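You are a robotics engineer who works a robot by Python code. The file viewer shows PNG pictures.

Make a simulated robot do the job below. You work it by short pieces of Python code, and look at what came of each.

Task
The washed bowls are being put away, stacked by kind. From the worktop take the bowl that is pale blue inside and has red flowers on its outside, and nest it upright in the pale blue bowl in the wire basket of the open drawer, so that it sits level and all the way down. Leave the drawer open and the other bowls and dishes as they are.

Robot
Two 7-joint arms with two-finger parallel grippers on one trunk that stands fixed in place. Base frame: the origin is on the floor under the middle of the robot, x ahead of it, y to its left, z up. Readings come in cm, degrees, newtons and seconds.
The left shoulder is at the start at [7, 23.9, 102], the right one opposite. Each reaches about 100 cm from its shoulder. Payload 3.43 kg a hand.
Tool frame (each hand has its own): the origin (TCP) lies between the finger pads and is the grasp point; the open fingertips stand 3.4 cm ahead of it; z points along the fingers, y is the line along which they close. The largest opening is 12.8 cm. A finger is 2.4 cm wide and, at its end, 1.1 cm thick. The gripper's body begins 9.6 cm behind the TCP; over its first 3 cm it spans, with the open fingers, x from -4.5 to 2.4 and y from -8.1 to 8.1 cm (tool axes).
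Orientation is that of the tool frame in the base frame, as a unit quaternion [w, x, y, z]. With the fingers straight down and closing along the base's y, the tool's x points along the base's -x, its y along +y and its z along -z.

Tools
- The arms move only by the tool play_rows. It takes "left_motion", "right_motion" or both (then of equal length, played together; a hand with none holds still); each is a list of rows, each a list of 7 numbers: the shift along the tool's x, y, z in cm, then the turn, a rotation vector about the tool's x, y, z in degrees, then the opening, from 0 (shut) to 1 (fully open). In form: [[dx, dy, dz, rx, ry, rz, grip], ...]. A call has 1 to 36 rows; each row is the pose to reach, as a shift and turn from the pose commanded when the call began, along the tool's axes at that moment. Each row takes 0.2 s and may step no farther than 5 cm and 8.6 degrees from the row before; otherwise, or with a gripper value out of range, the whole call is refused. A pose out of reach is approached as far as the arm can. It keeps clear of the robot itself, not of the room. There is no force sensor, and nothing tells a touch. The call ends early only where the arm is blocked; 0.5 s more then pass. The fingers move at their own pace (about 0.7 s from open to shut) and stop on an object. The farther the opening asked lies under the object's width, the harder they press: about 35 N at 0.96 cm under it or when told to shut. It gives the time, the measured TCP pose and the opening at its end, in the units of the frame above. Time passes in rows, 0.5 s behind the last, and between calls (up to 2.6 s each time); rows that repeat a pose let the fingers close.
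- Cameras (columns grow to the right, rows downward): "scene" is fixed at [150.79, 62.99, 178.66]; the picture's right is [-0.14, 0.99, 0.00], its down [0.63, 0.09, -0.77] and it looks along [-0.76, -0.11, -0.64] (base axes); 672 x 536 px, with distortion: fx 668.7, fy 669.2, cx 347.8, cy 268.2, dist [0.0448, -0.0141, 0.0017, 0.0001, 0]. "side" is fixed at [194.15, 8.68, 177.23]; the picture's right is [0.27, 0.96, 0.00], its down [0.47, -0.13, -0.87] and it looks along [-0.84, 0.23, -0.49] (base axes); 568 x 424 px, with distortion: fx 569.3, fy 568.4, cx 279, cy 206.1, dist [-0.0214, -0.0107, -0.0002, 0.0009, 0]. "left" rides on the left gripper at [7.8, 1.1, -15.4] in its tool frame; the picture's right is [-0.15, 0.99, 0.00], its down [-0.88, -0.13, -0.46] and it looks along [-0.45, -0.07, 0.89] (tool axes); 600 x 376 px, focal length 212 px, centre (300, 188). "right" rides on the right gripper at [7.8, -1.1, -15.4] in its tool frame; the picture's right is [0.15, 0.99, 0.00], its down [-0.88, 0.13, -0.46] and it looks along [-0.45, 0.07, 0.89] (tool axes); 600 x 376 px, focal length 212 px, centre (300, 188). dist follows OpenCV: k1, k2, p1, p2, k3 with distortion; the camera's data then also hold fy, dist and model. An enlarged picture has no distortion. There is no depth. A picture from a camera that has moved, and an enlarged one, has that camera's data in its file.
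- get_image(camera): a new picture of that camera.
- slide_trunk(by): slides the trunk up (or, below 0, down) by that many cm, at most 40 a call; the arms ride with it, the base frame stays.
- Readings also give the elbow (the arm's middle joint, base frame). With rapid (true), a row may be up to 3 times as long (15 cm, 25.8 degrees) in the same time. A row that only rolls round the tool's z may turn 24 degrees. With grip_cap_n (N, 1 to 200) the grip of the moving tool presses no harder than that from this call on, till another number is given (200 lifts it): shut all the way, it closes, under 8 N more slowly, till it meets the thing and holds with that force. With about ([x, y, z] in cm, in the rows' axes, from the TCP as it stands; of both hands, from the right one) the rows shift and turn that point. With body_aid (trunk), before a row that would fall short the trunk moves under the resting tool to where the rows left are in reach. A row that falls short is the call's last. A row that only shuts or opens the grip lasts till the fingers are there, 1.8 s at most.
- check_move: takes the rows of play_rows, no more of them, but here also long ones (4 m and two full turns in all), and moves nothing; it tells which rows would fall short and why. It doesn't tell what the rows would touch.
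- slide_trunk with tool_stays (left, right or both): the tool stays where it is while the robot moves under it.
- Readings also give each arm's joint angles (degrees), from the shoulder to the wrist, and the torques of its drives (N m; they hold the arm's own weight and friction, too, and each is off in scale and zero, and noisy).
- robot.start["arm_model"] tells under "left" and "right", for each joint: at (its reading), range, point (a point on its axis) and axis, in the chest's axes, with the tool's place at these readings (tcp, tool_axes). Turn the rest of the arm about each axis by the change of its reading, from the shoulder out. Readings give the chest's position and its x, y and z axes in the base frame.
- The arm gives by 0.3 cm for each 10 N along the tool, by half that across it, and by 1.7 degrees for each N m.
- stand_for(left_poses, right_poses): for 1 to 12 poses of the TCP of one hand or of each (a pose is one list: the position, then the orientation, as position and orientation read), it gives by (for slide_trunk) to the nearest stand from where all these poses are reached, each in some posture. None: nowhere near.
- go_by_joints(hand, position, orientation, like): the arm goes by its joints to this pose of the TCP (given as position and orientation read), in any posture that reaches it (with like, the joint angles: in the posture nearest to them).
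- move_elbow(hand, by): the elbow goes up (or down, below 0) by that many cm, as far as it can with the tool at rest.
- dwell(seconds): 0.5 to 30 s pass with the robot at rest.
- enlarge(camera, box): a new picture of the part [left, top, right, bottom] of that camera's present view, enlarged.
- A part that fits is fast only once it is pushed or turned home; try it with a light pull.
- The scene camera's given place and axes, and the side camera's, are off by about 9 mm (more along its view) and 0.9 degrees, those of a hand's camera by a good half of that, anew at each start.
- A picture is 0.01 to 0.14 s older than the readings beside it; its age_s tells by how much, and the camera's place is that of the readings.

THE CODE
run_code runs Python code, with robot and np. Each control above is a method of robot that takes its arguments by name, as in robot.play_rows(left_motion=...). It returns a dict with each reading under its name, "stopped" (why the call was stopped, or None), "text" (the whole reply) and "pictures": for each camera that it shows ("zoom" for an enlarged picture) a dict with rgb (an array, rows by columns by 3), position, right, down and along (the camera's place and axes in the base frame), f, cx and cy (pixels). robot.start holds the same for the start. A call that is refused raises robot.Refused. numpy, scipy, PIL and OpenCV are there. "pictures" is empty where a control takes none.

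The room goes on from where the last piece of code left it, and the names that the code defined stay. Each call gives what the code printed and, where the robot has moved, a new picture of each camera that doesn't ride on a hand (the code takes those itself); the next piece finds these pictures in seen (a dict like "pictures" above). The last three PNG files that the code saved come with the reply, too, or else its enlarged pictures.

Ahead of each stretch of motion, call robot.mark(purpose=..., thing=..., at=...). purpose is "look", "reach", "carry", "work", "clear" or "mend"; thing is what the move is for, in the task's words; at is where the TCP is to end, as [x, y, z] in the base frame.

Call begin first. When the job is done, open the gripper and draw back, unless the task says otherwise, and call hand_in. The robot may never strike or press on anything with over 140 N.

Request:
begin()

```text
The code runs in /workdir/runs/start0.
t: 0.0
left_position: [35.93, 55.4, 112.04]
left_orientation: [-0.001, 0.0, 1.0, -0.001]
left_opening: 12.8
left_joint angles: [15.6, 122.3, 6.9, 100.9, 126.4, -105.0, 13.4]
left_joint torques: [3.57, 17.49, 6.95, -4.11, -0.1, -0.05, -0.02]
left_elbow: [3.96, 59.97, 125.2]
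right_position: [63.0, 5.54, 119.41]
right_orientation: [-0.001, 0.001, 1.0, 0.0]
right_opening: 12.79
right_joint angles: [127.5, -8.0, -93.6, 34.1, -60.3, 115.0, -132.3]
right_joint torques: [27.44, 7.33, 3.42, -4.29, -0.14, 0.05, 0.03]
right_elbow: [40.13, -14.72, 127.42]
trunk travel left (down, up): [-50.0, 44.0]
chest position: [0.19, 0.28, 101.94]
chest axes: [[1.0, 0.0, -0.003], [0.0, 1.0, -0.0024], [0.003, 0.0024, 1.0]]
at 0 s; pictures: scene, side
```

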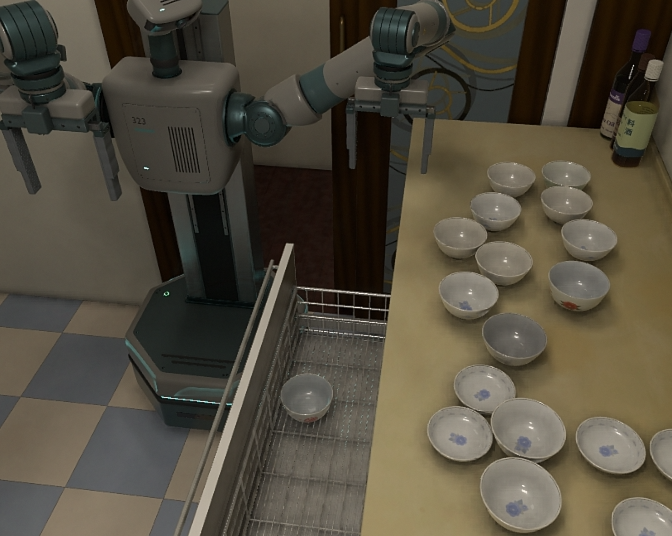

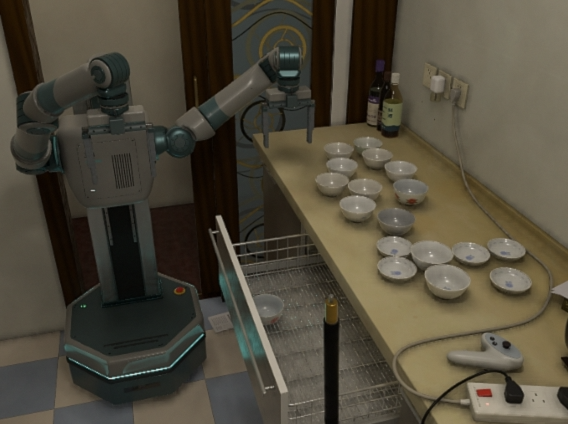

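```python
import json
from PIL import Image
print(robot.start.keys())
print(json.dumps(robot.start["arm_model"], default=lambda o: np.asarray(o).tolist()))
for k,v in robot.start["pictures"].items():
    print(k, {a:(b if a!='rgb' else b.shape) for a,b in v.items()})
Z={}
Z['s1']=robot.enlarge(camera="scene", box=[530,240,630,330])['pictures']['zoom']
Z['s2']=robot.enlarge(camera="scene", box=[255,350,365,440])['pictures']['zoom']
Z['s3']=robot.enlarge(camera="scene", box=[420,140,640,380])['pictures']['zoom']
for k in Z:
    print({a:(b if a!='rgb' else b.shape) for a,b in Z[k].items()})
    Image.fromarray(Z[k]['rgb']).save(k+'.png')
```

```text
dict_keys(['stopped', 'text', 't', 'left_position', 'left_orientation', 'left_opening', 'left_joint angles', 'left_joint torques', 'left_elbow', 'right_position', 'right_orientation', 'right_opening', 'right_joint angles', 'right_joint torques', 'right_elbow', 'trunk travel left (down, up)', 'chest position', 'chest axes', 'pictures', 'arm_model'])
{"left": {"at": [15.59, 122.29, 6.94, 100.92, 126.4, -105.04, 13.36], "range": [[-66.0, 170.0], [-23.0, 147.0], [-147.0, 147.0], [2.0, 144.0], [-164.0, 164.0], [-115.0, 115.0], [-172.0, 172.0]], "point": [[6.69, 16.09, 0.09], [6.69, 23.7, 0.11], [4.83, 34.55, 6.75], [3.51, 59.65, 23.42], [13.72, 59.9, 28.14], [35.2, 54.78, 34.16], [35.23, 54.8, 28.66]], "axis": [[0.0, -1.0, -0.0024], [0.9624, -0.0006, 0.2716], [0.1451, -0.8442, -0.5161], [0.3441, 0.5321, -0.7736], [-0.9383, 0.2241, -0.2633], [-0.231, -0.9729, -0.0049], [-0.005, -0.0039, 1.0]], "slides": [false, false, false, false, false, false, false], "tcp": [35.32, 54.87, 10.56], "tool_axes": [[-1.0, -0.0001, -0.005], [-0.0001, 1.0, 0.0039], [0.005, 0.0039, -1.0]]}, "right": {"at": [127.53, -7.99, -93.58, 34.06, -60.3, 114.99, -132.32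], "range": [[-66.0, 170.0], [-23.0, 147.0], [-147.0, 147.0], [2.0, 144.0], [-164.0, 164.0], [-115.0, 115.0], [-172.0, 172.0]], "point": [[6.69, -16.57, 0.02], [6.69, -24.19, 0.0], [16.77, -22.42, 7.79], [40.03, -15.07, 25.53], [48.21, -10.3, 31.6], [62.15, 4.98, 41.4], [62.18, 5.01, 35.9]], "axis": [[0.0, -1.0, -0.0024], [0.6115, 0.0019, -0.7912], [0.7835, 0.1376, 0.6059], [-0.6172, 0.0599, 0.7845], [0.609, 0.6676, 0.4282], [-0.7385, 0.6742, -0.0008], [0.0048, 0.0041, -1.0]], "slides": [false, false, false, false, false, false, false], "tcp": [62.27, 5.08, 17.8], "tool_axes": [[-1.0, 0.0013, -0.0048], [0.0012, 1.0, 0.0041], [0.0048, 0.0041, -1.0]]}}
scene {'position': array([150.79,  62.99, 178.66]), 'right': array([-0.1392,  0.9903,  0.    ]), 'down': array([ 0.6335,  0.0891, -0.7686]), 'along': array([-0.7611, -0.107 , -0.6398]), 'f': 668.7, 'cx': 347.8, 'cy': 268.2, 'fy': 669.2, 'dist': array([ 0.0448, -0.0141,  0.0017,  0.0001,  0.    ]), 'model': 'radial', 'age_s': 0.107, 'rgb': (536, 672, 3)}
right {'position': array([ 55.32,   4.4 , 134.78]), 'right': array([-1.445e-01,  9.895e-01, -8.000e-04]), 'down': array([0.8819, 0.1291, 0.4533]), 'along': array([ 0.4487,  0.0647, -0.8914]), 'f': 211.6, 'cx': 300.0, 'cy': 188.0, 'age_s': 0.022, 'rgb': (376, 600, 3)}
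left {'position': array([ 28.26,  56.6 , 127.5 ]), 'right': array([ 1.476e-01,  9.890e-01, -4.000e-04]), 'down': array([ 0.8815, -0.1314,  0.4536]), 'along': array([ 0.4486, -0.0673, -0.8912]), 'f': 211.6, 'cx': 300.0, 'cy': 188.0, 'age_s': 0.028, 'rgb': (376, 600, 3)}
side {'position': array([194.15,   8.68, 177.23]), 'right': array([0.2681, 0.9634, 0.    ]), 'down': array([ 0.469 , -0.1305, -0.8735]), 'along': array([-0.8415,  0.2342, -0.4868]), 'f': 569.3, 'cx': 279.0, 'cy': 206.1, 'fy': 568.4, 'dist': array([-0.0214, -0.0107, -0.0002,  0.0009,  0.    ]), 'model': 'radial', 'age_s': 0.079, 'rgb': (424, 568, 3)}
{'position': array([150.79,  62.99, 178.66]), 'right': array([-0.1392,  0.9903,  0.    ]), 'down': array([ 0.6335,  0.0891, -0.7686]), 'along': array([-0.7611, -0.107 , -0.6398]), 'f': 4013.5, 'cx': -1049.2, 'cy': 168.9, 'age_s': 0.107, 'rgb': (538, 672, 3)}
{'position': array([150.79,  62.99, 178.66]), 'right': array([-0.1392,  0.9903,  0.    ]), 'down': array([ 0.6335,  0.0891, -0.7686]), 'along': array([-0.7611, -0.107 , -0.6398]), 'f': 4021.0, 'cx': 562.8, 'cy': -490.6, 'age_s': 0.107, 'rgb': (538, 672, 3)}
{'position': array([150.79,  62.99, 178.66]), 'right': array([-0.1392,  0.9903,  0.    ]), 'down': array([ 0.6335,  0.0891, -0.7686]), 'along': array([-0.7611, -0.107 , -0.6398]), 'f': 1501.6, 'cx': -70.3, 'cy': 287.3, 'age_s': 0.107, 'rgb': (538, 672, 3)}
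at 0 s; pictures: s1.png, s2.png, s3.png
```

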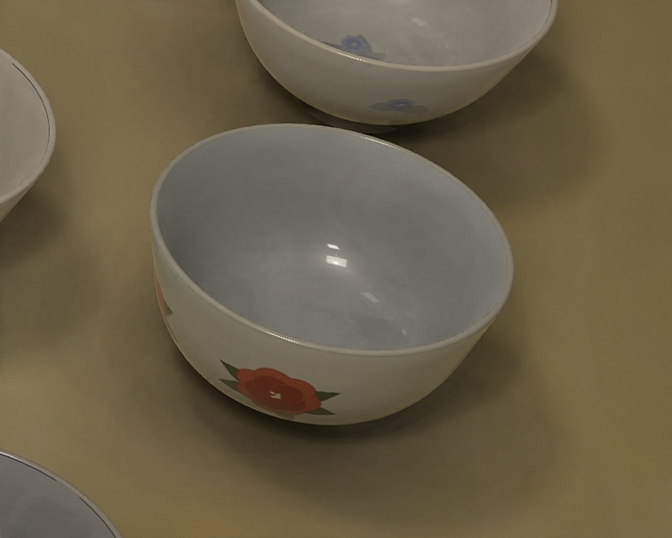

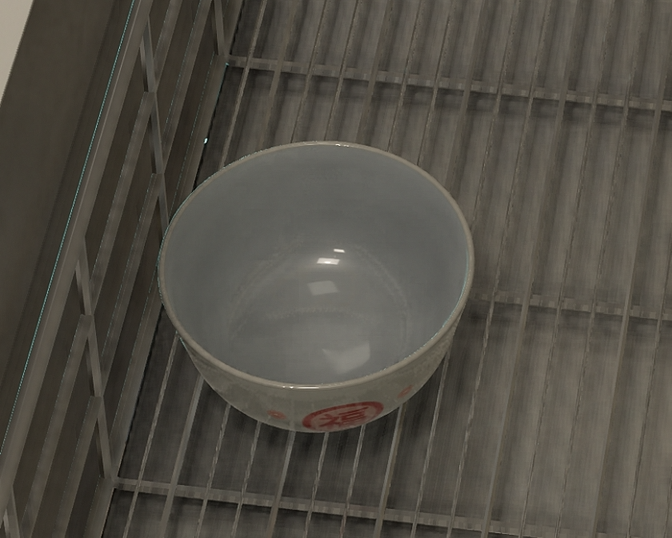

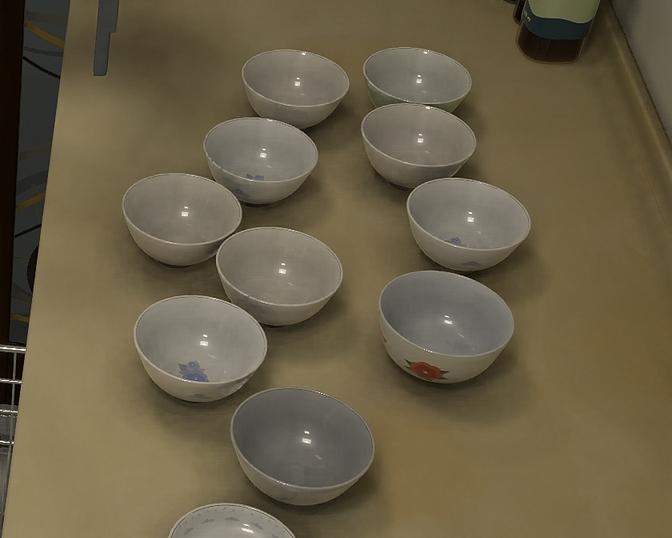

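```python
Z['d1']=robot.enlarge(camera="side", box=[370,165,450,245])['pictures']['zoom']
Z['d2']=robot.enlarge(camera="side", box=[220,270,310,345])['pictures']['zoom']
for k in ['d1','d2']:
    Image.fromarray(Z[k]['rgb']).save(k+'.png')
a=robot.start['pictures']['left']['rgb']; b=robot.start['pictures']['right']['rgb']
Image.fromarray(np.vstack([a,b])).resize((1200,1504),Image.LANCZOS).save('hands.png')
```

```text
at 0 s; pictures: d1.png, d2.png, hands.png
```

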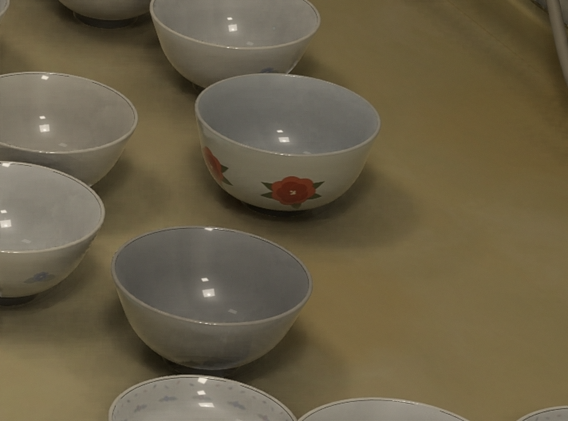

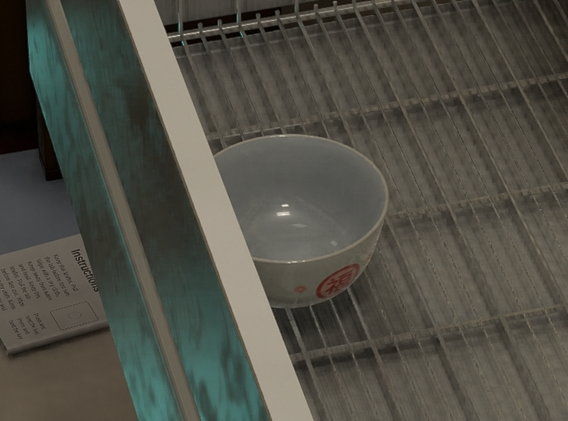

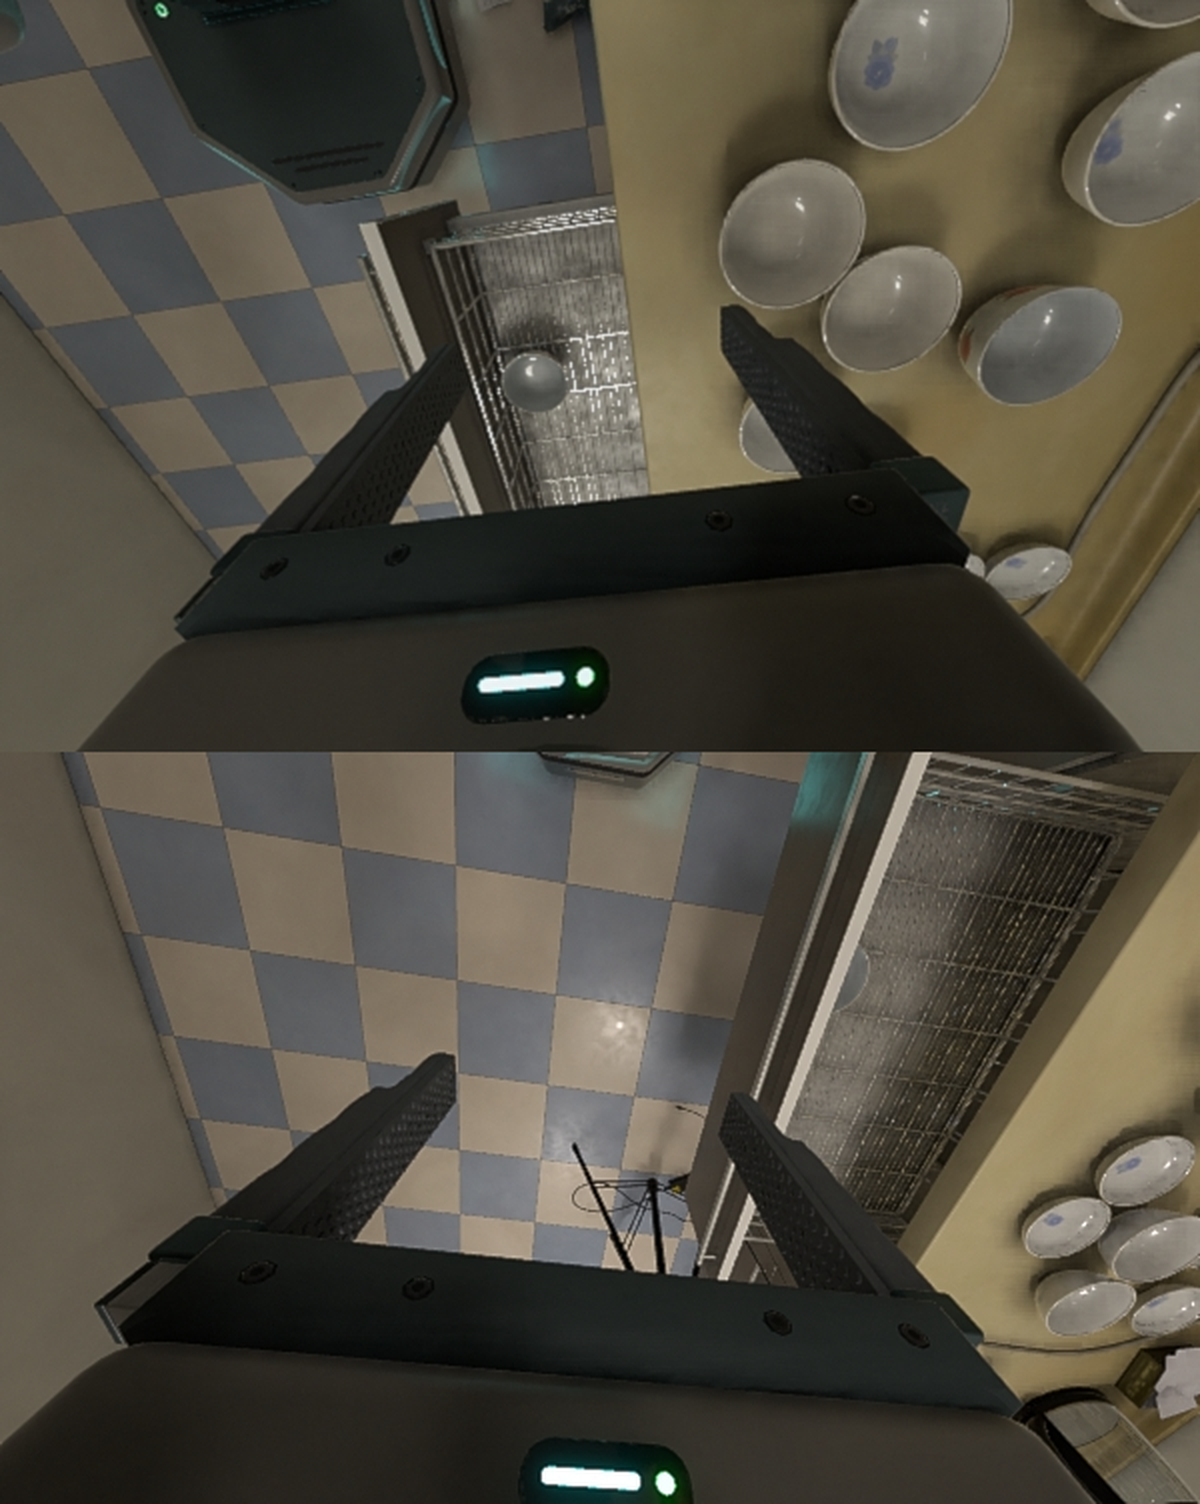

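```python
Z['l1']=robot.enlarge(camera="left", box=[465,125,575,215])['pictures']['zoom']
Z['l2']=robot.enlarge(camera="left", box=[217,155,317,225])['pictures']['zoom']
Z['r2']=robot.enlarge(camera="right", box=[380,75,480,145])['pictures']['zoom']
for k in ['l1','l2','r2']:
    print({a:(b if a!='rgb' else b.shape) for a,b in Z[k].items()})
    Image.fromarray(Z[k]['rgb']).save(k+'.png')
```

```text
{'position': array([ 28.26,  56.6 , 127.5 ]), 'right': array([ 1.476e-01,  9.890e-01, -4.000e-04]), 'down': array([ 0.8815, -0.1314,  0.4536]), 'along': array([ 0.4486, -0.0673, -0.8912]), 'f': 884.2, 'cx': -619.1, 'cy': 263.2, 'age_s': 0.028, 'rgb': (376, 600, 3)}
{'position': array([ 28.26,  56.6 , 127.5 ]), 'right': array([ 1.476e-01,  9.890e-01, -4.000e-04]), 'down': array([ 0.8815, -0.1314,  0.4536]), 'along': array([ 0.4486, -0.0673, -0.8912]), 'f': 1136.8, 'cx': 477.3, 'cy': 177.3, 'age_s': 0.028, 'rgb': (376, 600, 3)}
{'position': array([ 55.32,   4.4 , 134.78]), 'right': array([-1.445e-01,  9.895e-01, -8.000e-04]), 'down': array([0.8819, 0.1291, 0.4533]), 'along': array([ 0.4487,  0.0647, -0.8914]), 'f': 1136.8, 'cx': -398.3, 'cy': 607.0, 'age_s': 0.022, 'rgb': (376, 600, 3)}
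at 0 s; pictures: l1.png, l2.png, r2.png
```

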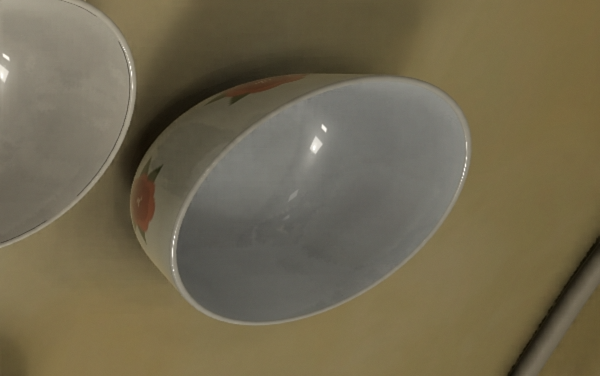

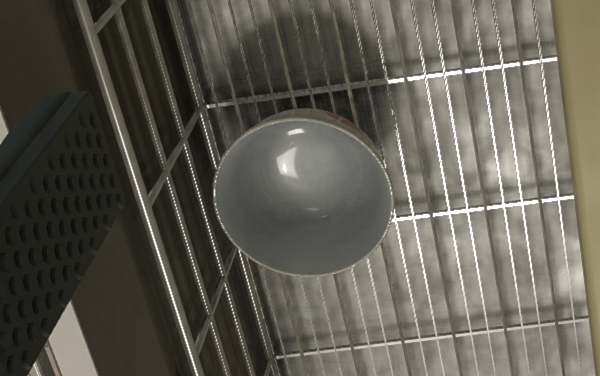

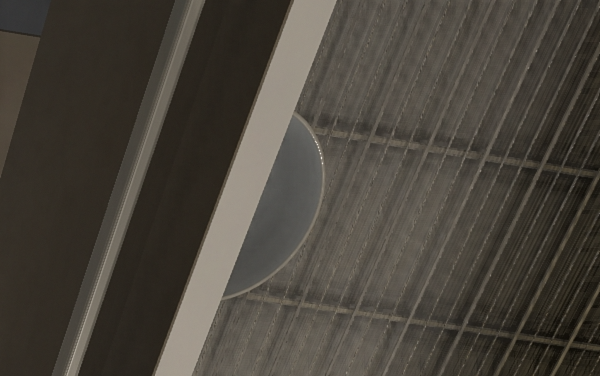

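```python
import cv2
from scipy.optimize import least_squares
from scipy.spatial.transform import Rotation as R
from scipy.ndimage import map_coordinates, gaussian_filter
def proj(c,P):
    P=np.atleast_2d(np.asarray(P,float))-c['position']
    x=P@c['right']; y=P@c['down']; z=P@c['along']
    x=x/z;y=y/z
    if 'dist' in c:
        k1,k2,p1,p2,k3=c['dist']; r2=x*x+y*y; s=1+k1*r2+k2*r2*r2+k3*r2**3
        x,y=x*s+2*p1*x*y+p2*(r2+2*x*x), y*s+p1*(r2+2*y*y)+2*p2*x*y
    return np.c_[c['f']*x+c['cx'], c.get('fy',c['f'])*y+c['cy']]
def ray(c,uv):
    uv=np.atleast_2d(np.asarray(uv,float))
    if 'dist' in c:
        K=np.array([[c['f'],0,c['cx']],[0,c['fy'],c['cy']],[0,0,1]])
        n=cv2.undistortPoints(uv.reshape(-1,1,2),K,np.array(c['dist'])).reshape(-1,2)
    else:
        n=(uv-[c['cx'],c['cy']])/c['f']
    d=n[:,:1]*c['right']+n[:,1:]*c['down']+c['along']
    return d/np.linalg.norm(d,axis=1,keepdims=True)
def onz(c,uv,z):
    d=ray(c,uv); t=(z-c['position'][2])/d[:,2]
    return c['position']+d*t[:,None]
def tri(obs):
    A=np.zeros((3,3));b=np.zeros(3)
    for c,uv in obs:
        d=ray(c,uv)[0]; M=np.eye(3)-np.outer(d,d); A+=M; b+=M@c['position']
    P=np.linalg.solve(A,b)
    return P,[np.linalg.norm(np.cross(P-c['position'],ray(c,uv)[0])) for c,uv in obs]
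def circ2(P):
    A=np.c_[2*P[:,:2],np.ones(len(P))]; s=np.linalg.lstsq(A,(P[:,:2]**2).sum(1),rcond=None)[0]
    r=np.sqrt(s[2]+s[0]**2+s[1]**2)
    return s[0],s[1],r,np.std(np.linalg.norm(P[:,:2]-s[:2],axis=1)-r)
pts={}
pts['s1']=[(150,215),(160,180),(200,143),(240,128),(290,124),(350,131),(420,155),(480,200),(513,265),(500,310),(460,340),(400,354),(350,354),(290,343),(230,314),(180,275),(156,240)]
pts['d1']=[(195,106),(205,88),(235,76),(275,73),(320,80),(360,96),(380,122),(368,142),(340,152),(300,155),(260,150),(220,134)]
pts['l1']=[(171,262),(180,215),(210,168),(260,122),(320,89),(385,76),(440,88),(467,125),(468,170),(440,226),(390,275),(320,312),(250,325),(200,311),(178,288)]
pts['s2']=[(158,272),(170,220),(210,175),(260,150),(320,141),(380,150),(440,185),(474,255),(462,310),(420,357),(370,380),(310,388),(250,379),(195,345),(168,310)]
pts['d2']=[(215,153),(245,139),(285,134),(330,141),(370,163),(389,198),(377,230),(340,253),(300,262),(255,261)]
pts['l2']=[(213,197),(222,160),(255,128),(300,117),(345,128),(380,160),(394,205),(383,240),(350,267),(310,276),(265,267),(228,238)]
pts['r2']=[(296,112),(315,135),(325,175),(318,215),(295,255),(260,285),(222,299)]
for ks,zs in ((['s1','d1','l1'],np.arange(88,104,2)),(['s2','d2','l2','r2'],np.arange(40,66,3))):
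    for z in zs:
        print(z,[np.round(circ2(onz(Z[k],pts[k],z)),2).tolist() for k in ks])
```

```text
88 [[39.88, 95.64, 6.1, 0.05], [38.67, 98.9, 5.89, 0.06], [51.94, 99.03, 6.53, 0.04]]
90 [[42.32, 94.92, 5.96, 0.05], [42.15, 96.88, 5.76, 0.06], [50.74, 96.88, 6.2, 0.04]]
92 [[44.77, 94.2, 5.83, 0.05], [45.64, 94.85, 5.63, 0.06], [49.54, 94.73, 5.87, 0.04]]
94 [[47.22, 93.48, 5.7, 0.04], [49.12, 92.83, 5.49, 0.06], [48.34, 92.58, 5.54, 0.04]]
96 [[49.66, 92.76, 5.56, 0.04], [52.61, 90.81, 5.36, 0.06], [47.15, 90.43, 5.21, 0.04]]
98 [[52.11, 92.04, 5.43, 0.04], [56.09, 88.79, 5.23, 0.06], [45.95, 88.29, 4.88, 0.03]]
100 [[54.56, 91.32, 5.29, 0.04], [59.58, 86.77, 5.1, 0.06], [44.75, 86.14, 4.55, 0.03]]
102 [[57.0, 90.6, 5.16, 0.04], [63.06, 84.74, 4.97, 0.05], [43.55, 83.99, 4.22, 0.03]]
40 [[38.54, 36.27, 6.96, 0.06], [29.66, 49.11, 6.86, 0.09], [72.25, 34.68, 7.86, 0.07], [60.44, 54.99, 7.63, 0.04]]
43 [[40.97, 36.85, 6.81, 0.06], [33.25, 48.22, 6.71, 0.09], [70.75, 35.43, 7.59, 0.06], [60.28, 53.39, 7.38, 0.04]]
46 [[43.4, 37.43, 6.66, 0.06], [36.85, 47.34, 6.56, 0.09], [69.24, 36.18, 7.32, 0.06], [60.11, 51.79, 7.14, 0.04]]
49 [[45.83, 38.01, 6.51, 0.06], [40.44, 46.46, 6.41, 0.09], [67.73, 36.94, 7.05, 0.06], [59.95, 50.19, 6.9, 0.04]]
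52 [[48.26, 38.58, 6.35, 0.06], [44.04, 45.57, 6.26, 0.08], [66.22, 37.69, 6.78, 0.06], [59.79, 48.58, 6.66, 0.03]]
55 [[50.69, 39.16, 6.2, 0.06], [47.64, 44.69, 6.11, 0.08], [64.71, 38.44, 6.51, 0.05], [59.63, 46.98, 6.42, 0.03]]
58 [[53.11, 39.74, 6.05, 0.06], [51.23, 43.8, 5.96, 0.08], [63.2, 39.19, 6.25, 0.05], [59.47, 45.38, 6.18, 0.03]]
61 [[55.54, 40.32, 5.9, 0.05], [54.83, 42.92, 5.81, 0.08], [61.7, 39.94, 5.98, 0.05], [59.3, 43.78, 5.94, 0.03]]
64 [[57.97, 40.9, 5.75, 0.05], [58.42, 42.04, 5.66, 0.08], [60.19, 40.69, 5.71, 0.05], [59.14, 42.18, 5.69, 0.03]]
at 0 s; pictures: none, as the robot has not moved
```

```python
Z['s4']=robot.enlarge(camera="scene", box=[240,225,400,353])['pictures']['zoom']
Z['d4']=robot.enlarge(camera="side", box=[195,200,335,305])['pictures']['zoom']
Z['l4']=robot.enlarge(camera="left", box=[165,80,325,180])['pictures']['zoom']
for k in ['s4','d4','l4']:
    Image.fromarray(Z[k]['rgb']).save(k+'.png')
```

```text
at 0 s; pictures: s4.png, d4.png, l4.png
```

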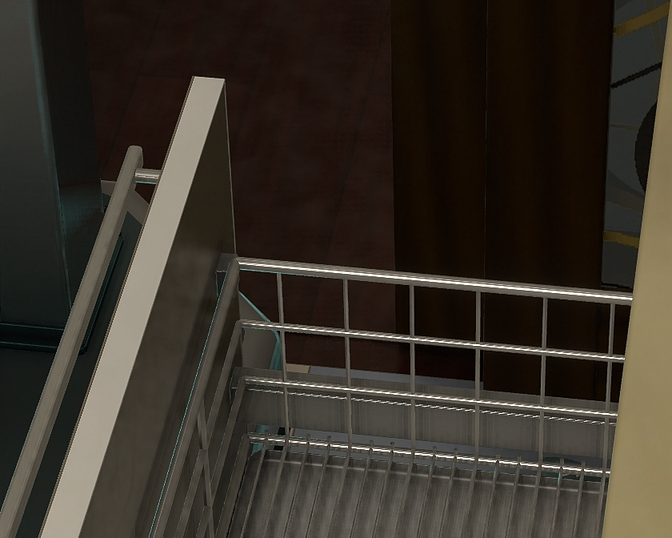

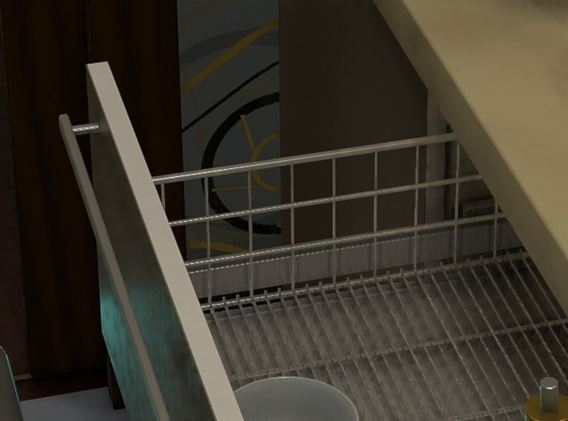

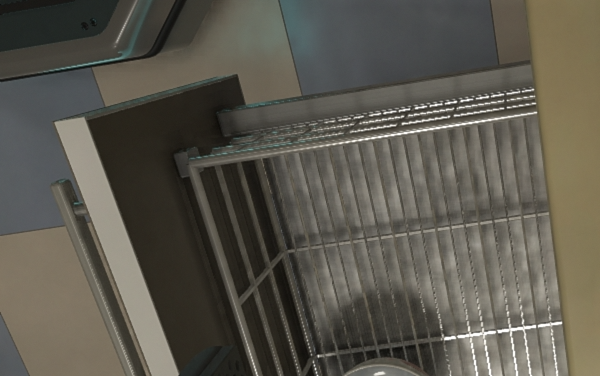

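```python
Z['s5']=robot.enlarge(camera="scene", box=[330,95,450,191])['pictures']['zoom']
Z['s6']=robot.enlarge(camera="scene", box=[5,110,135,214])['pictures']['zoom']
Z['d5']=robot.enlarge(camera="side", box=[240,85,340,160])['pictures']['zoom']
for k in ['s5','s6','d5']:
    Image.fromarray(np.clip(Z[k]['rgb']*1.6,0,255).astype(np.uint8)).save(k+'.png')
```

```text
at 0 s; pictures: s5.png, s6.png, d5.png
```

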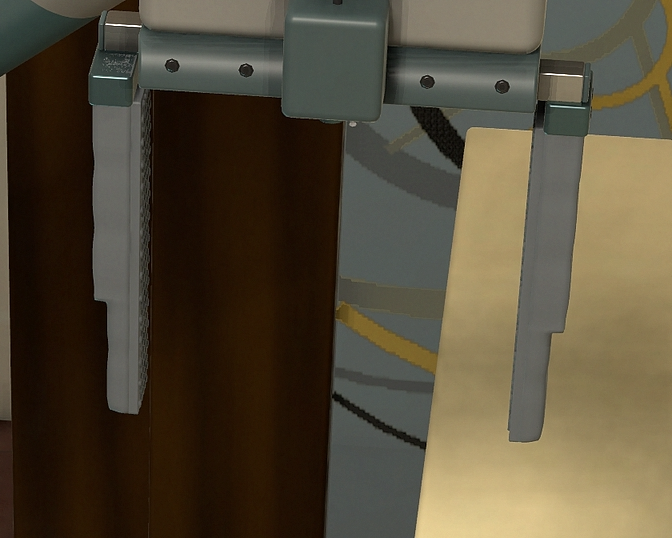

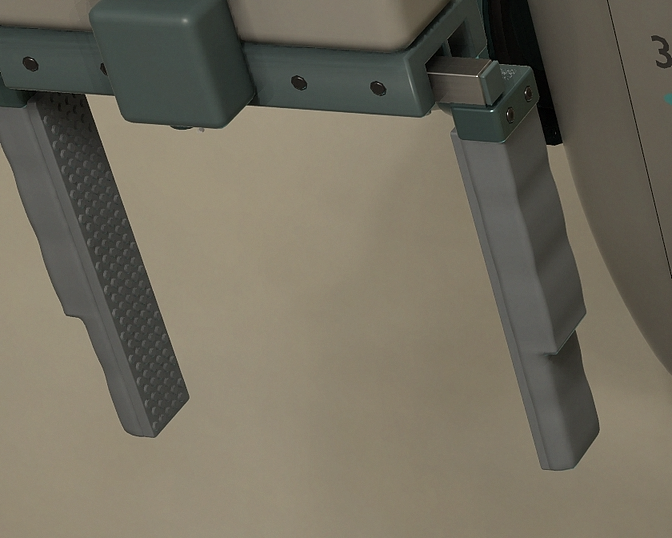

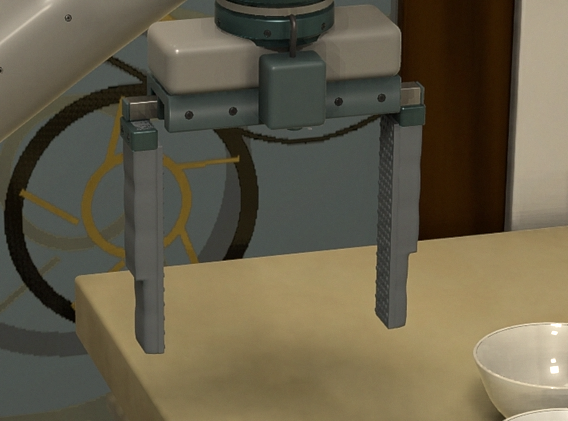

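```python
Z['l5']=robot.enlarge(camera="left", box=[190,155,254,195])['pictures']['zoom']
Z['l6']=robot.enlarge(camera="left", box=[345,140,409,180])['pictures']['zoom']
Z['l7']=robot.enlarge(camera="left", box=[340,60,500,200])['pictures']['zoom']
def toolR(q): return R.from_quat([q[1],q[2],q[3],q[0]])
Rl=toolR(robot.start['left_orientation']); pl=np.array(robot.start['left_position'])
for k,sy in (('l5',-1),('l6',1)):
    im=np.clip(Z[k]['rgb']*2.0,0,255).astype(np.uint8).copy()
    P=pl+Rl.apply([[1.2,sy*6.4,3.4],[-1.2,sy*6.4,3.4]])
    uv=proj(Z[k],P); print(k,uv)
    for p in uv: cv2.circle(im,tuple(int(round(x)) for x in p),3,(255,0,0),-1)
    Image.fromarray(im).save(k+'.png')
Image.fromarray(Z['l7']['rgb']).save('l7.png')
for k,P in (('s5',[[37.13,49,108.64],[37.13,61.8,108.64]]),('d5',[[37.13,49,108.64],[37.13,61.8,108.64]]),('s6',[[64.2,-.86,116.01],[61.8,-.86,116.01],[64.2,11.94,116.01]])):
    print(k,proj(Z[k],P))
```

```text
l5 [[386.88656911 128.12822647]
 [452.62186866 334.34665512]]
l6 [[202.77594457  87.35868424]
 [204.12660351 311.62218436]]
s5 [[155.43171496 420.62970639]
 [517.56757599 447.44359824]]
d5 [[163.05416834 333.80315662]
 [384.87427277 309.71768085]]
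s6 [[190.87854993 435.99399466]
 [226.12451603 395.98587973]
 [566.78353121 466.86753473]]
at 0 s; pictures: l5.png, l6.png, l7.png
```

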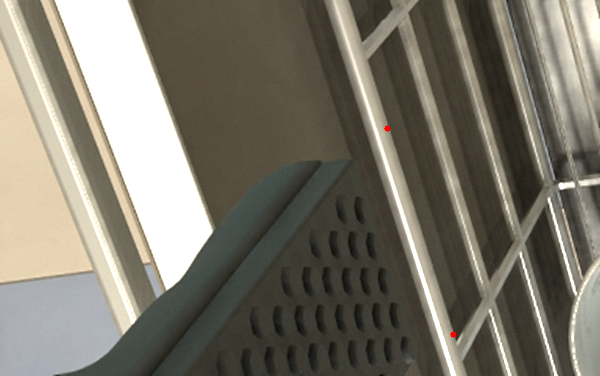

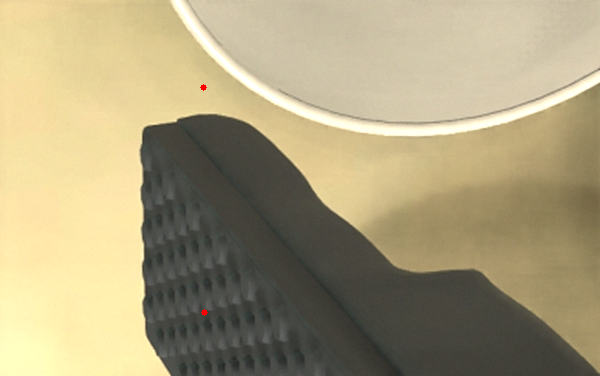

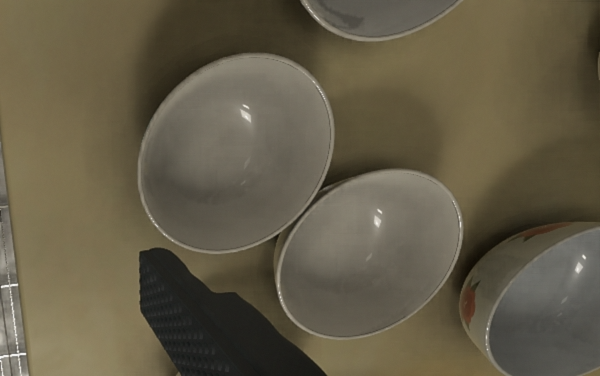

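```python
camof={'s':'scene','d':'side','l':'left','r':'right'}
def adj(c,p):  # p: 3 shift (cam axes) cm, 3 rot (cam axes) deg
    M=np.c_[c['right'],c['down'],c['along']]
    U,_,Vt=np.linalg.svd(M); M=U@Vt
    M2=M@R.from_rotvec(np.radians(p[3:6])).as_matrix()
    d=dict(c); d['position']=c['position']+M@p[:3]; d['right'],d['down'],d['along']=M2.T
    return d
known=[('s5',(138,413),[37.13,49,108.64]),('s5',(509,441),[37.13,61.8,108.64]),
('d5',(163,352),[37.13,49,108.64]),('d5',(388,328),[37.13,61.8,108.64]),
('s6',(154,437),[64.2,-.86,116.01]),('s6',(189,398),[61.8,-.86,116.01]),('s6',(542,469),[64.2,11.94,116.01]),
('l5',(353,160),pl+Rl.apply([1.2,-6.4,3.4])),('l5',(414,365),pl+Rl.apply([-1.2,-6.4,3.4])),
('l6',(143,128),pl+Rl.apply([1.2,6.4,3.4])),('l6',(147,345),pl+Rl.apply([-1.2,6.4,3.4]))]
feat={'frontOut':[('s4',(193,76)),('d4',(86,64)),('l4',(54,122))],
'frontIn':[('s4',(225,79)),('d4',(107,62)),('l4',(85,117))],
'handleEnd':[('s4',(135,149)),('d4',(64,117)),('l4',(61,184))],
'basketCorner':[('s4',(236,262)),('l4',(193,163))],
'topCorner':[('s5',(468,127)),('d5',(76,277))],
'floorA':[('s2',(228,62)),('l2',(203,107))],
'floorB':[('s2',(113,483)),('l2',(273,358))],
}
pts['l7a']=[(138,175),(150,120),(190,74),(250,52),(305,68),(335,130),(322,190),(280,235),(215,254),(160,230)]
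pts['l7b']=[(277,285),(290,235),(330,190),(395,168),(440,180),(464,230),(450,280),(405,322),(340,340),(295,324)]
pts['s3a']=[(122,205),(135,183),(175,173),(220,185),(242,214),(228,238),(190,245),(145,234)]
pts['s3b']=[(216,260),(230,236),(272,227),(320,240),(343,272),(328,298),(285,306),(238,292)]
pts['d1b']=[(0,74),(40,71),(90,79),(125,96),(138,118),(125,139),(90,150),(50,153),(0,148)]
rims={'src':['s1','d1','l1'],'dst':['s2','d2','l2','r2'],'wa':['l7a','s3a'],'wb':['l7b','s3b','d1b']}
r0={'src':[48,93,93.5,5.6],'dst':[59.4,41.2,65,5.65],'wa':[40,70,92,5.3],'wb':[45,79,92,5.3]}
cams=['scene','side','left','right']
sig={'scene':(.55,.55),'side':(.55,.55),'left':(.32,.32),'right':(.32,.32)}
fk=list(feat); rk=list(rims)
x0=np.r_[np.zeros(24),np.concatenate([tri([(Z[k],uv) for k,uv in feat[f]])[0] for f in fk]),np.concatenate([r0[k] for k in rk])]
def rimres(c,uv,cx,cy,cz,r):
    P=onz(c,uv,cz); d=P[:,:2]-[cx,cy]; a=np.arctan2(d[:,1],d[:,0])
    Q=np.c_[cx+r*np.cos(a),cy+r*np.sin(a),np.full(len(a),cz)]
    Q2=np.c_[cx+r*np.cos(a+.001),cy+r*np.sin(a+.001),np.full(len(a),cz)]
    q=proj(c,Q); t=proj(c,Q2)-q; t/=np.linalg.norm(t,axis=1,keepdims=True)
    e=np.asarray(uv)-q
    return e[:,0]*t[:,1]-e[:,1]*t[:,0]
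def res(x,verbose=False):
    cp={c:x[6*i:6*i+6] for i,c in enumerate(cams)}
    C=lambda k: adj(Z[k[:2]],cp[camof[k[0]]])
    out=[]
    for c in cams:
        s=np.array([sig[c][0]]*3+[sig[c][1]]*3); 
        if c in('scene','side'): s[2]*=1.6
        out.append(cp[c]/s)
    for k,uv,P in known:
        e=(proj(C(k),P)[0]-uv); out.append(e/(3 if k[0]!='l' else 6))
        if verbose: print(k,e.round(1))
    for i,f in enumerate(fk):
        for k,uv in feat[f]:
            e=proj(C(k),x[24+3*i:27+3*i])[0]-uv; out.append(e/2)
            if verbose: print(f,k,e.round(1))
    o=24+3*len(fk)
    for i,f in enumerate(rk):
        for k in rims[f]:
            e=rimres(C(k),pts[k],*x[o+4*i:o+4*i+4]); out.append(e/2.5)
            if verbose: print(f,k,e.mean().round(1),e.std().round(1))
    return np.concatenate(out)
s=least_squares(res,x0,loss='soft_l1'); x=s.x; res(x,True)
CP={c:x[6*i:6*i+6] for i,c in enumerate(cams)}
sd=np.sqrt(np.diag(np.linalg.inv(s.jac.T@s.jac)))
for c in cams: print(c,CP[c].round(2))
for i,f in enumerate(fk): print(f,x[24+3*i:27+3*i].round(2),sd[24+3*i:27+3*i].round(2))
o=24+3*len(fk)
for i,f in enumerate(rk): print(f,x[o+4*i:o+4*i+4].round(2),sd[o+4*i:o+4*i+4].round(2))
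```

```text
s5 [ 3.2 -1.1]
s5 [-1.5 -3.2]
d5 [ 1.6 -0.6]
d5 [-2.1 -1.4]
s6 [-0.2  0.8]
s6 [ 0.6 -1.3]
s6 [-4.8 -1.2]
l5 [8.5 1.1]
l5 [12.5 -4.9]
l6 [-4.   1.1]
l6 [-3.9 -0.3]
frontOut s4 [ 0.1 -0.2]
frontOut d4 [-0.   0.4]
frontOut l4 [-0.1  0.1]
frontIn s4 [-0.4 -0.2]
frontIn d4 [-0.1 -0.1]
frontIn l4 [ 0.5 -0.1]
handleEnd s4 [1.6 0.5]
handleEnd d4 [0.1 0.4]
handleEnd l4 [-2.   0.4]
basketCorner s4 [0.4 0.2]
basketCorner l4 [-0.5  0.1]
topCorner s5 [0.  0.1]
topCorner d5 [-0.1 -0.2]
floorA s2 [1.5 0.5]
floorA l2 [-7.   0.4]
floorB s2 [1.1 0.3]
floorB l2 [-7.8  0.4]
src s1 -0.2 0.9
src d1 0.3 0.7
src l1 0.2 0.9
dst s2 -0.0 1.3
dst d2 -0.4 1.1
dst l2 0.3 0.8
dst r2 0.1 0.5
wa l7a -0.2 1.0
wa s3a 0.3 0.7
wb l7b -0.1 0.8
wb s3b 0.2 0.4
wb d1b -0.4 1.1
scene [-0.53 -0.54  1.43 -0.27  0.42  0.27]
side [-0.06 -0.09 -0.3   0.27 -0.03  0.17]
left [ 0.43 -0.33 -0.6  -0.07  0.08 -0.08]
right [ 0.1   0.07 -0.05 -0.05  0.17  0.09]
frontOut [29.99 32.22 82.95] [0.17 0.12 0.19]
frontIn [29.99 33.98 82.92] [0.17 0.12 0.19]
handleEnd [33.48 29.62 80.26] [0.18 0.14 0.2 ]
basketCorner [34.29 34.99 73.33] [0.2  0.14 0.25]
topCorner [-25.38  58.25  88.15] [1.12 0.26 0.56]
floorA [51.52 37.09 67.19] [0.19 0.15 0.23]
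floorB [69.97 36.76 66.54] [0.19 0.14 0.26]
src [47.93 93.34 94.26  5.59] [0.14 0.12 0.15 0.02]
dst [59.12 41.66 65.77  5.6 ] [0.16 0.11 0.2  0.03]
wa [35.41 71.05 93.78  5.61] [0.11 0.1  0.16 0.05]
wb [42.76 79.66 93.79  5.62] [0.12 0.11 0.13 0.04]
at 0 s; pictures: none, as the robot has not moved
```

```python
del feat['floorA'],feat['floorB']
fk=list(feat)
x0=np.r_[np.zeros(24),np.concatenate([tri([(Z[k],uv) for k,uv in feat[f]])[0] for f in fk]),np.concatenate([r0[k] for k in rk])]
s=least_squares(res,x0,loss='soft_l1'); x=s.x; res(x,True)
CP={c:x[6*i:6*i+6] for i,c in enumerate(cams)}
sd=np.sqrt(np.diag(np.linalg.inv(s.jac.T@s.jac)))
for c in cams: print(c,CP[c].round(2))
for i,f in enumerate(fk): print(f,x[24+3*i:27+3*i].round(2),sd[24+3*i:27+3*i].round(2))
o=24+3*len(fk); RIM={}
for i,f in enumerate(rk): print(f,x[o+4*i:o+4*i+4].round(2),sd[o+4*i:o+4*i+4].round(2)); RIM[f]=x[o+4*i:o+4*i+4].copy()
C=lambda k: adj(Z[k[:2]],CP[camof[k[0]]])
# drawer front top inner edge, worktop edge
S0={c:adj(robot.start['pictures'][c],CP[c]) for c in cams}
print('front edge',onz(S0['scene'],[(294,244),(201,535)],83))
print('worktop edge',onz(S0['scene'],[(413,120),(391,290),(362,535)],87.5), onz(S0['left'],[(296,0),(324,245)],87.5))
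for k in ['s1','d1','l1']:
    im=Image.fromarray(np.clip(Z[k]['rgb']*1.7,0,255).astype(np.uint8)); im.resize((im.width*2,im.height*2),Image.LANCZOS).save(k+'.png')
```

```text
s5 [ 3.1 -0.9]
s5 [-1.7 -3. ]
d5 [ 1.4 -0.9]
d5 [-2.4 -1.6]
s6 [-0.1  0.9]
s6 [ 0.6 -1.2]
s6 [-4.4 -1. ]
l5 [6.3 0.3]
l5 [10.1 -5. ]
l6 [-3.2  1.3]
l6 [-3.4  0.4]
frontOut s4 [ 0.2 -0. ]
frontOut d4 [0.2 0.3]
frontOut l4 [-0.3  0.1]
frontIn s4 [-0.3 -0. ]
frontIn d4 [ 0.  -0.2]
frontIn l4 [ 0.3 -0.1]
handleEnd s4 [1.7 0.7]
handleEnd d4 [0.2 0.3]
handleEnd l4 [-2.4  0.3]
basketCorner s4 [0.5 0.2]
basketCorner l4 [-0.7  0.1]
topCorner s5 [0.  0.1]
topCorner d5 [-0.1 -0.1]
src s1 -0.3 0.9
src d1 0.3 0.7
src l1 0.3 0.8
dst s2 -0.1 1.2
dst d2 -0.4 1.1
dst l2 0.4 0.8
dst r2 0.1 0.5
wa l7a -0.2 1.0
wa s3a 0.3 0.7
wb l7b -0.1 0.7
wb s3b 0.1 0.4
wb d1b -0.4 1.1
scene [-0.65 -0.59  1.4  -0.29  0.48  0.27]
side [-0.07 -0.09 -0.28  0.27 -0.02  0.16]
left [ 0.41 -0.31 -0.55 -0.    0.15 -0.13]
right [ 0.11  0.06 -0.05 -0.05  0.17  0.08]
frontOut [30.01 32.25 82.95] [0.17 0.12 0.19]
frontIn [30.01 34.01 82.92] [0.17 0.12 0.19]
handleEnd [33.5  29.65 80.25] [0.18 0.15 0.2 ]
basketCorner [34.29 35.03 73.32] [0.2  0.15 0.25]
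topCorner [-25.53  58.31  88.06] [1.15 0.27 0.57]
src [47.88 93.38 94.23  5.59] [0.14 0.12 0.15 0.02]
dst [59.1  41.69 65.73  5.6 ] [0.16 0.11 0.2  0.03]
wa [35.38 71.07 93.77  5.61] [0.11 0.1  0.16 0.05]
wb [42.73 79.69 93.76  5.62] [0.12 0.11 0.13 0.04]
front edge [[ 30.17658534  34.14208478  83.        ]
 [101.21096066  33.91631553  83.        ]]
worktop edge [[-25.18610441  58.19552362  87.5       ]
 [ 48.10359189  57.86187161  87.5       ]
 [100.57476737  57.93405058  87.5       ]] [[17.29169349 58.05910632 87.5       ]
 [64.69441955 57.75408208 87.5       ]]
at 0 s; pictures: s1.png, d1.png, l1.png
```

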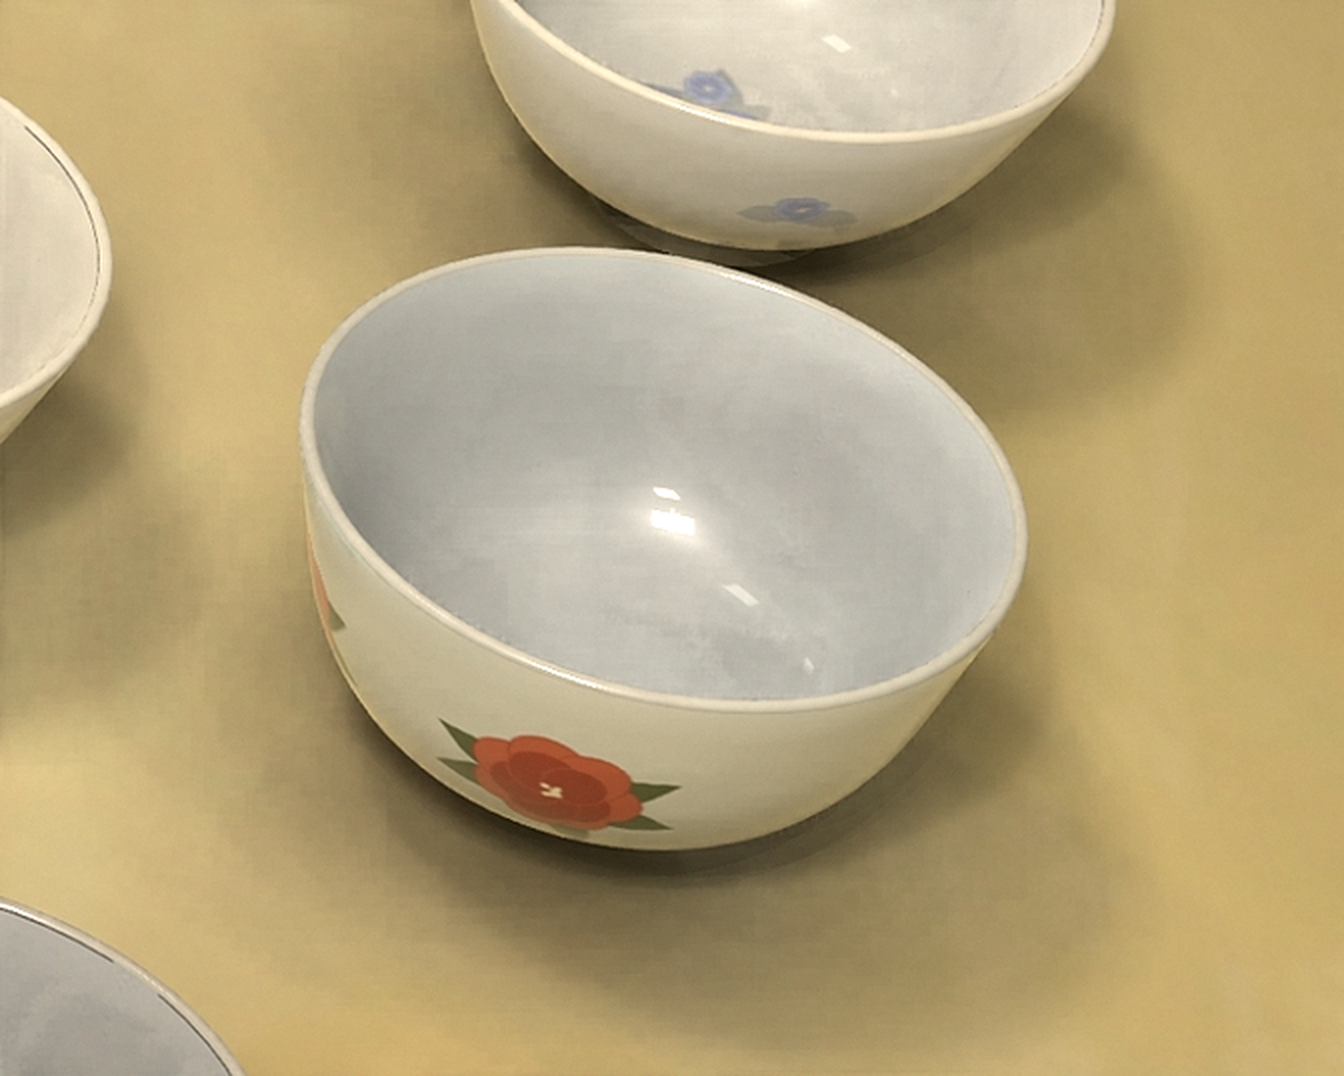

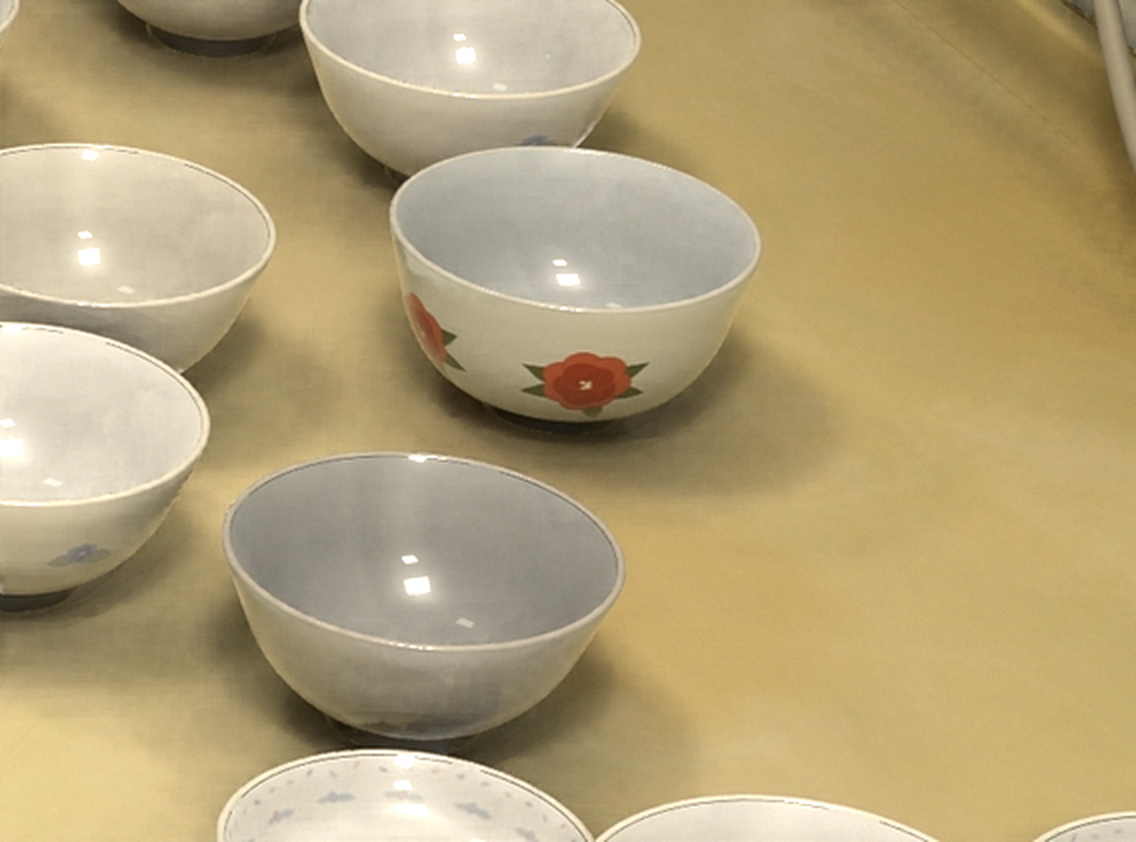

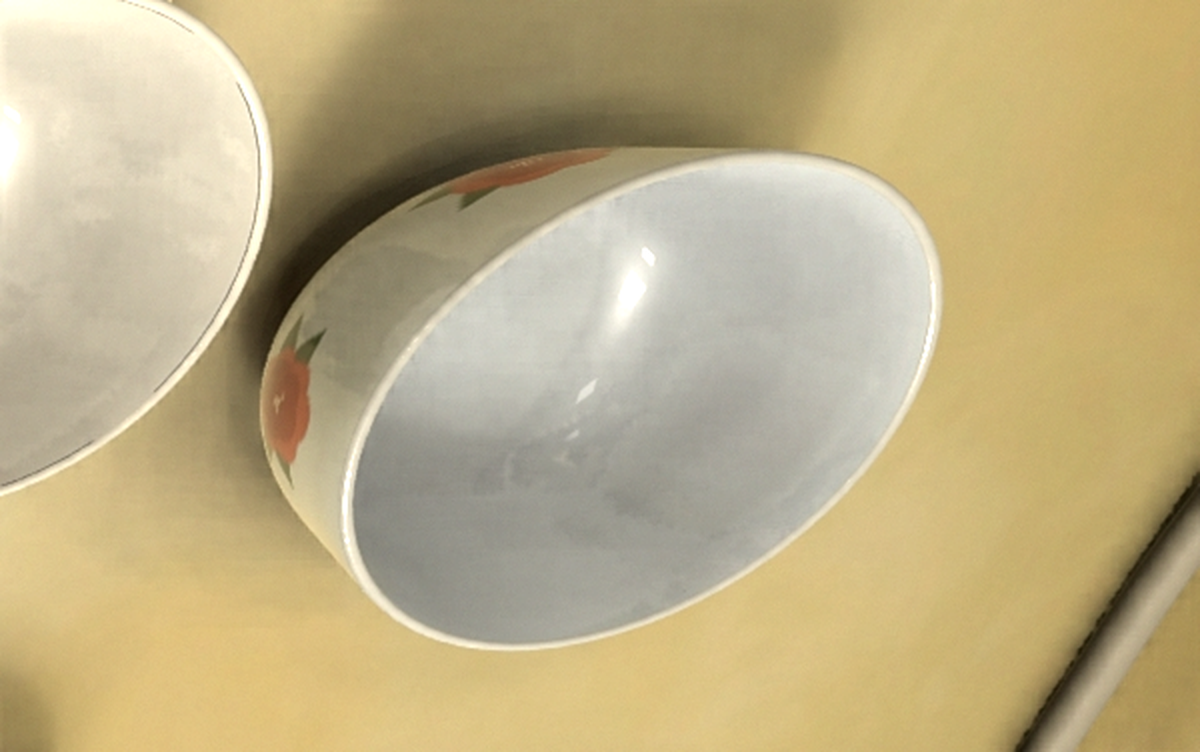

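```python
from scipy.interpolate import splprep, splev
sil={'s1':np.array([(303,480),(309,555),(325,630),(360,700),(420,765),(500,815),(580,842),(660,850),(740,842),(820,812),(890,760),(940,700),(985,640)])/2,
'd1':np.array([(393,235),(402,290),(418,340),(445,378),(490,406),(540,420),(590,422),(640,412),(685,388),(720,345),(742,295),(757,262)])/2,
'l1':np.array([(740,150),(660,148),(600,148),(520,157),(440,184),(370,226),(310,282),(272,345),(260,405),(272,470),(305,525),(345,570)])/2}
sild={'s2':np.array([(172,322),(190,358),(215,392),(250,417),(290,429),(330,432),(375,422),(415,395),(445,355),(462,315)],float),
'd2':np.array([(386,215),(376,248),(362,275),(342,294),(315,304),(285,307),(268,305)],float)}
for name,SS in (('src',sil),('dst',sild)):
    c0=RIM[name]
    for k,p in SS.items():
        t,u=splprep(p.T,s=len(p)*0.3); q=np.array(splev(np.linspace(0,1,300),t)).T
        print(name,k,[ (float(d),round(float(np.min(np.linalg.norm(onz(C(k),q,c0[2]-d)[:,:2]-c0[:2],axis=1))),2)) for d in np.arange(0.5,7,0.5)])
# foot
for z in (87,87.5,88,88.5):
    print(z,np.linalg.norm(onz(C('d1'),np.array([(500,421),(560,433),(610,427)])/2,z)[:,:2]-RIM['src'][:2],axis=1))
# wall thickness
print(np.linalg.norm(onz(C('l1'),np.array([(341,510),(354,510),(942,290),(930,290)])/2,94.23)[:,:2]-RIM['src'][:2],axis=1))
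print(np.linalg.norm(onz(C('s1'),np.array([(300,430),(314,430),(1027,540),(1013,540)])/2,94.23)[:,:2]-RIM['src'][:2],axis=1))
```

```text
src s1 [(0.5, 5.48), (1.0, 5.37), (1.5, 5.28), (2.0, 5.16), (2.5, 5.02), (3.0, 4.85), (3.5, 4.63), (4.0, 4.35), (4.5, 3.97), (5.0, 3.45), (5.5, 2.88), (6.0, 2.3), (6.5, 1.72)]
src d1 [(0.5, 5.44), (1.0, 5.36), (1.5, 5.27), (2.0, 5.15), (2.5, 5.0), (3.0, 4.82), (3.5, 4.61), (4.0, 4.33), (4.5, 3.95), (5.0, 3.37), (5.5, 2.56), (6.0, 1.63), (6.5, 0.69)]
src l1 [(0.5, 5.5), (1.0, 5.38), (1.5, 5.27), (2.0, 5.15), (2.5, 5.02), (3.0, 4.88), (3.5, 4.69), (4.0, 4.41), (4.5, 3.99), (5.0, 3.51), (5.5, 3.03), (6.0, 2.54), (6.5, 2.05)]
dst s2 [(0.5, 5.52), (1.0, 5.42), (1.5, 5.3), (2.0, 5.18), (2.5, 5.05), (3.0, 4.89), (3.5, 4.7), (4.0, 4.41), (4.5, 4.05), (5.0, 3.68), (5.5, 3.3), (6.0, 2.92), (6.5, 2.55)]
dst d2 [(0.5, 5.57), (1.0, 5.5), (1.5, 5.42), (2.0, 5.31), (2.5, 5.17), (3.0, 4.99), (3.5, 4.77), (4.0, 4.39), (4.5, 3.83), (5.0, 3.28), (5.5, 2.72), (6.0, 2.15), (6.5, 1.57)]
87 [1.57326627 0.35021094 2.02449532]
87.5 [1.61173369 0.94364659 1.83553286]
88 [2.1163959  1.84666922 2.09954282]
88.5 [2.84947452 2.77160652 2.6861271 ]
[5.62821084 5.37288002 5.57498804 5.36853951]
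[5.61712875 5.39622772 5.60266506 5.39118602]
at 0 s; pictures: none, as the robot has not moved
```

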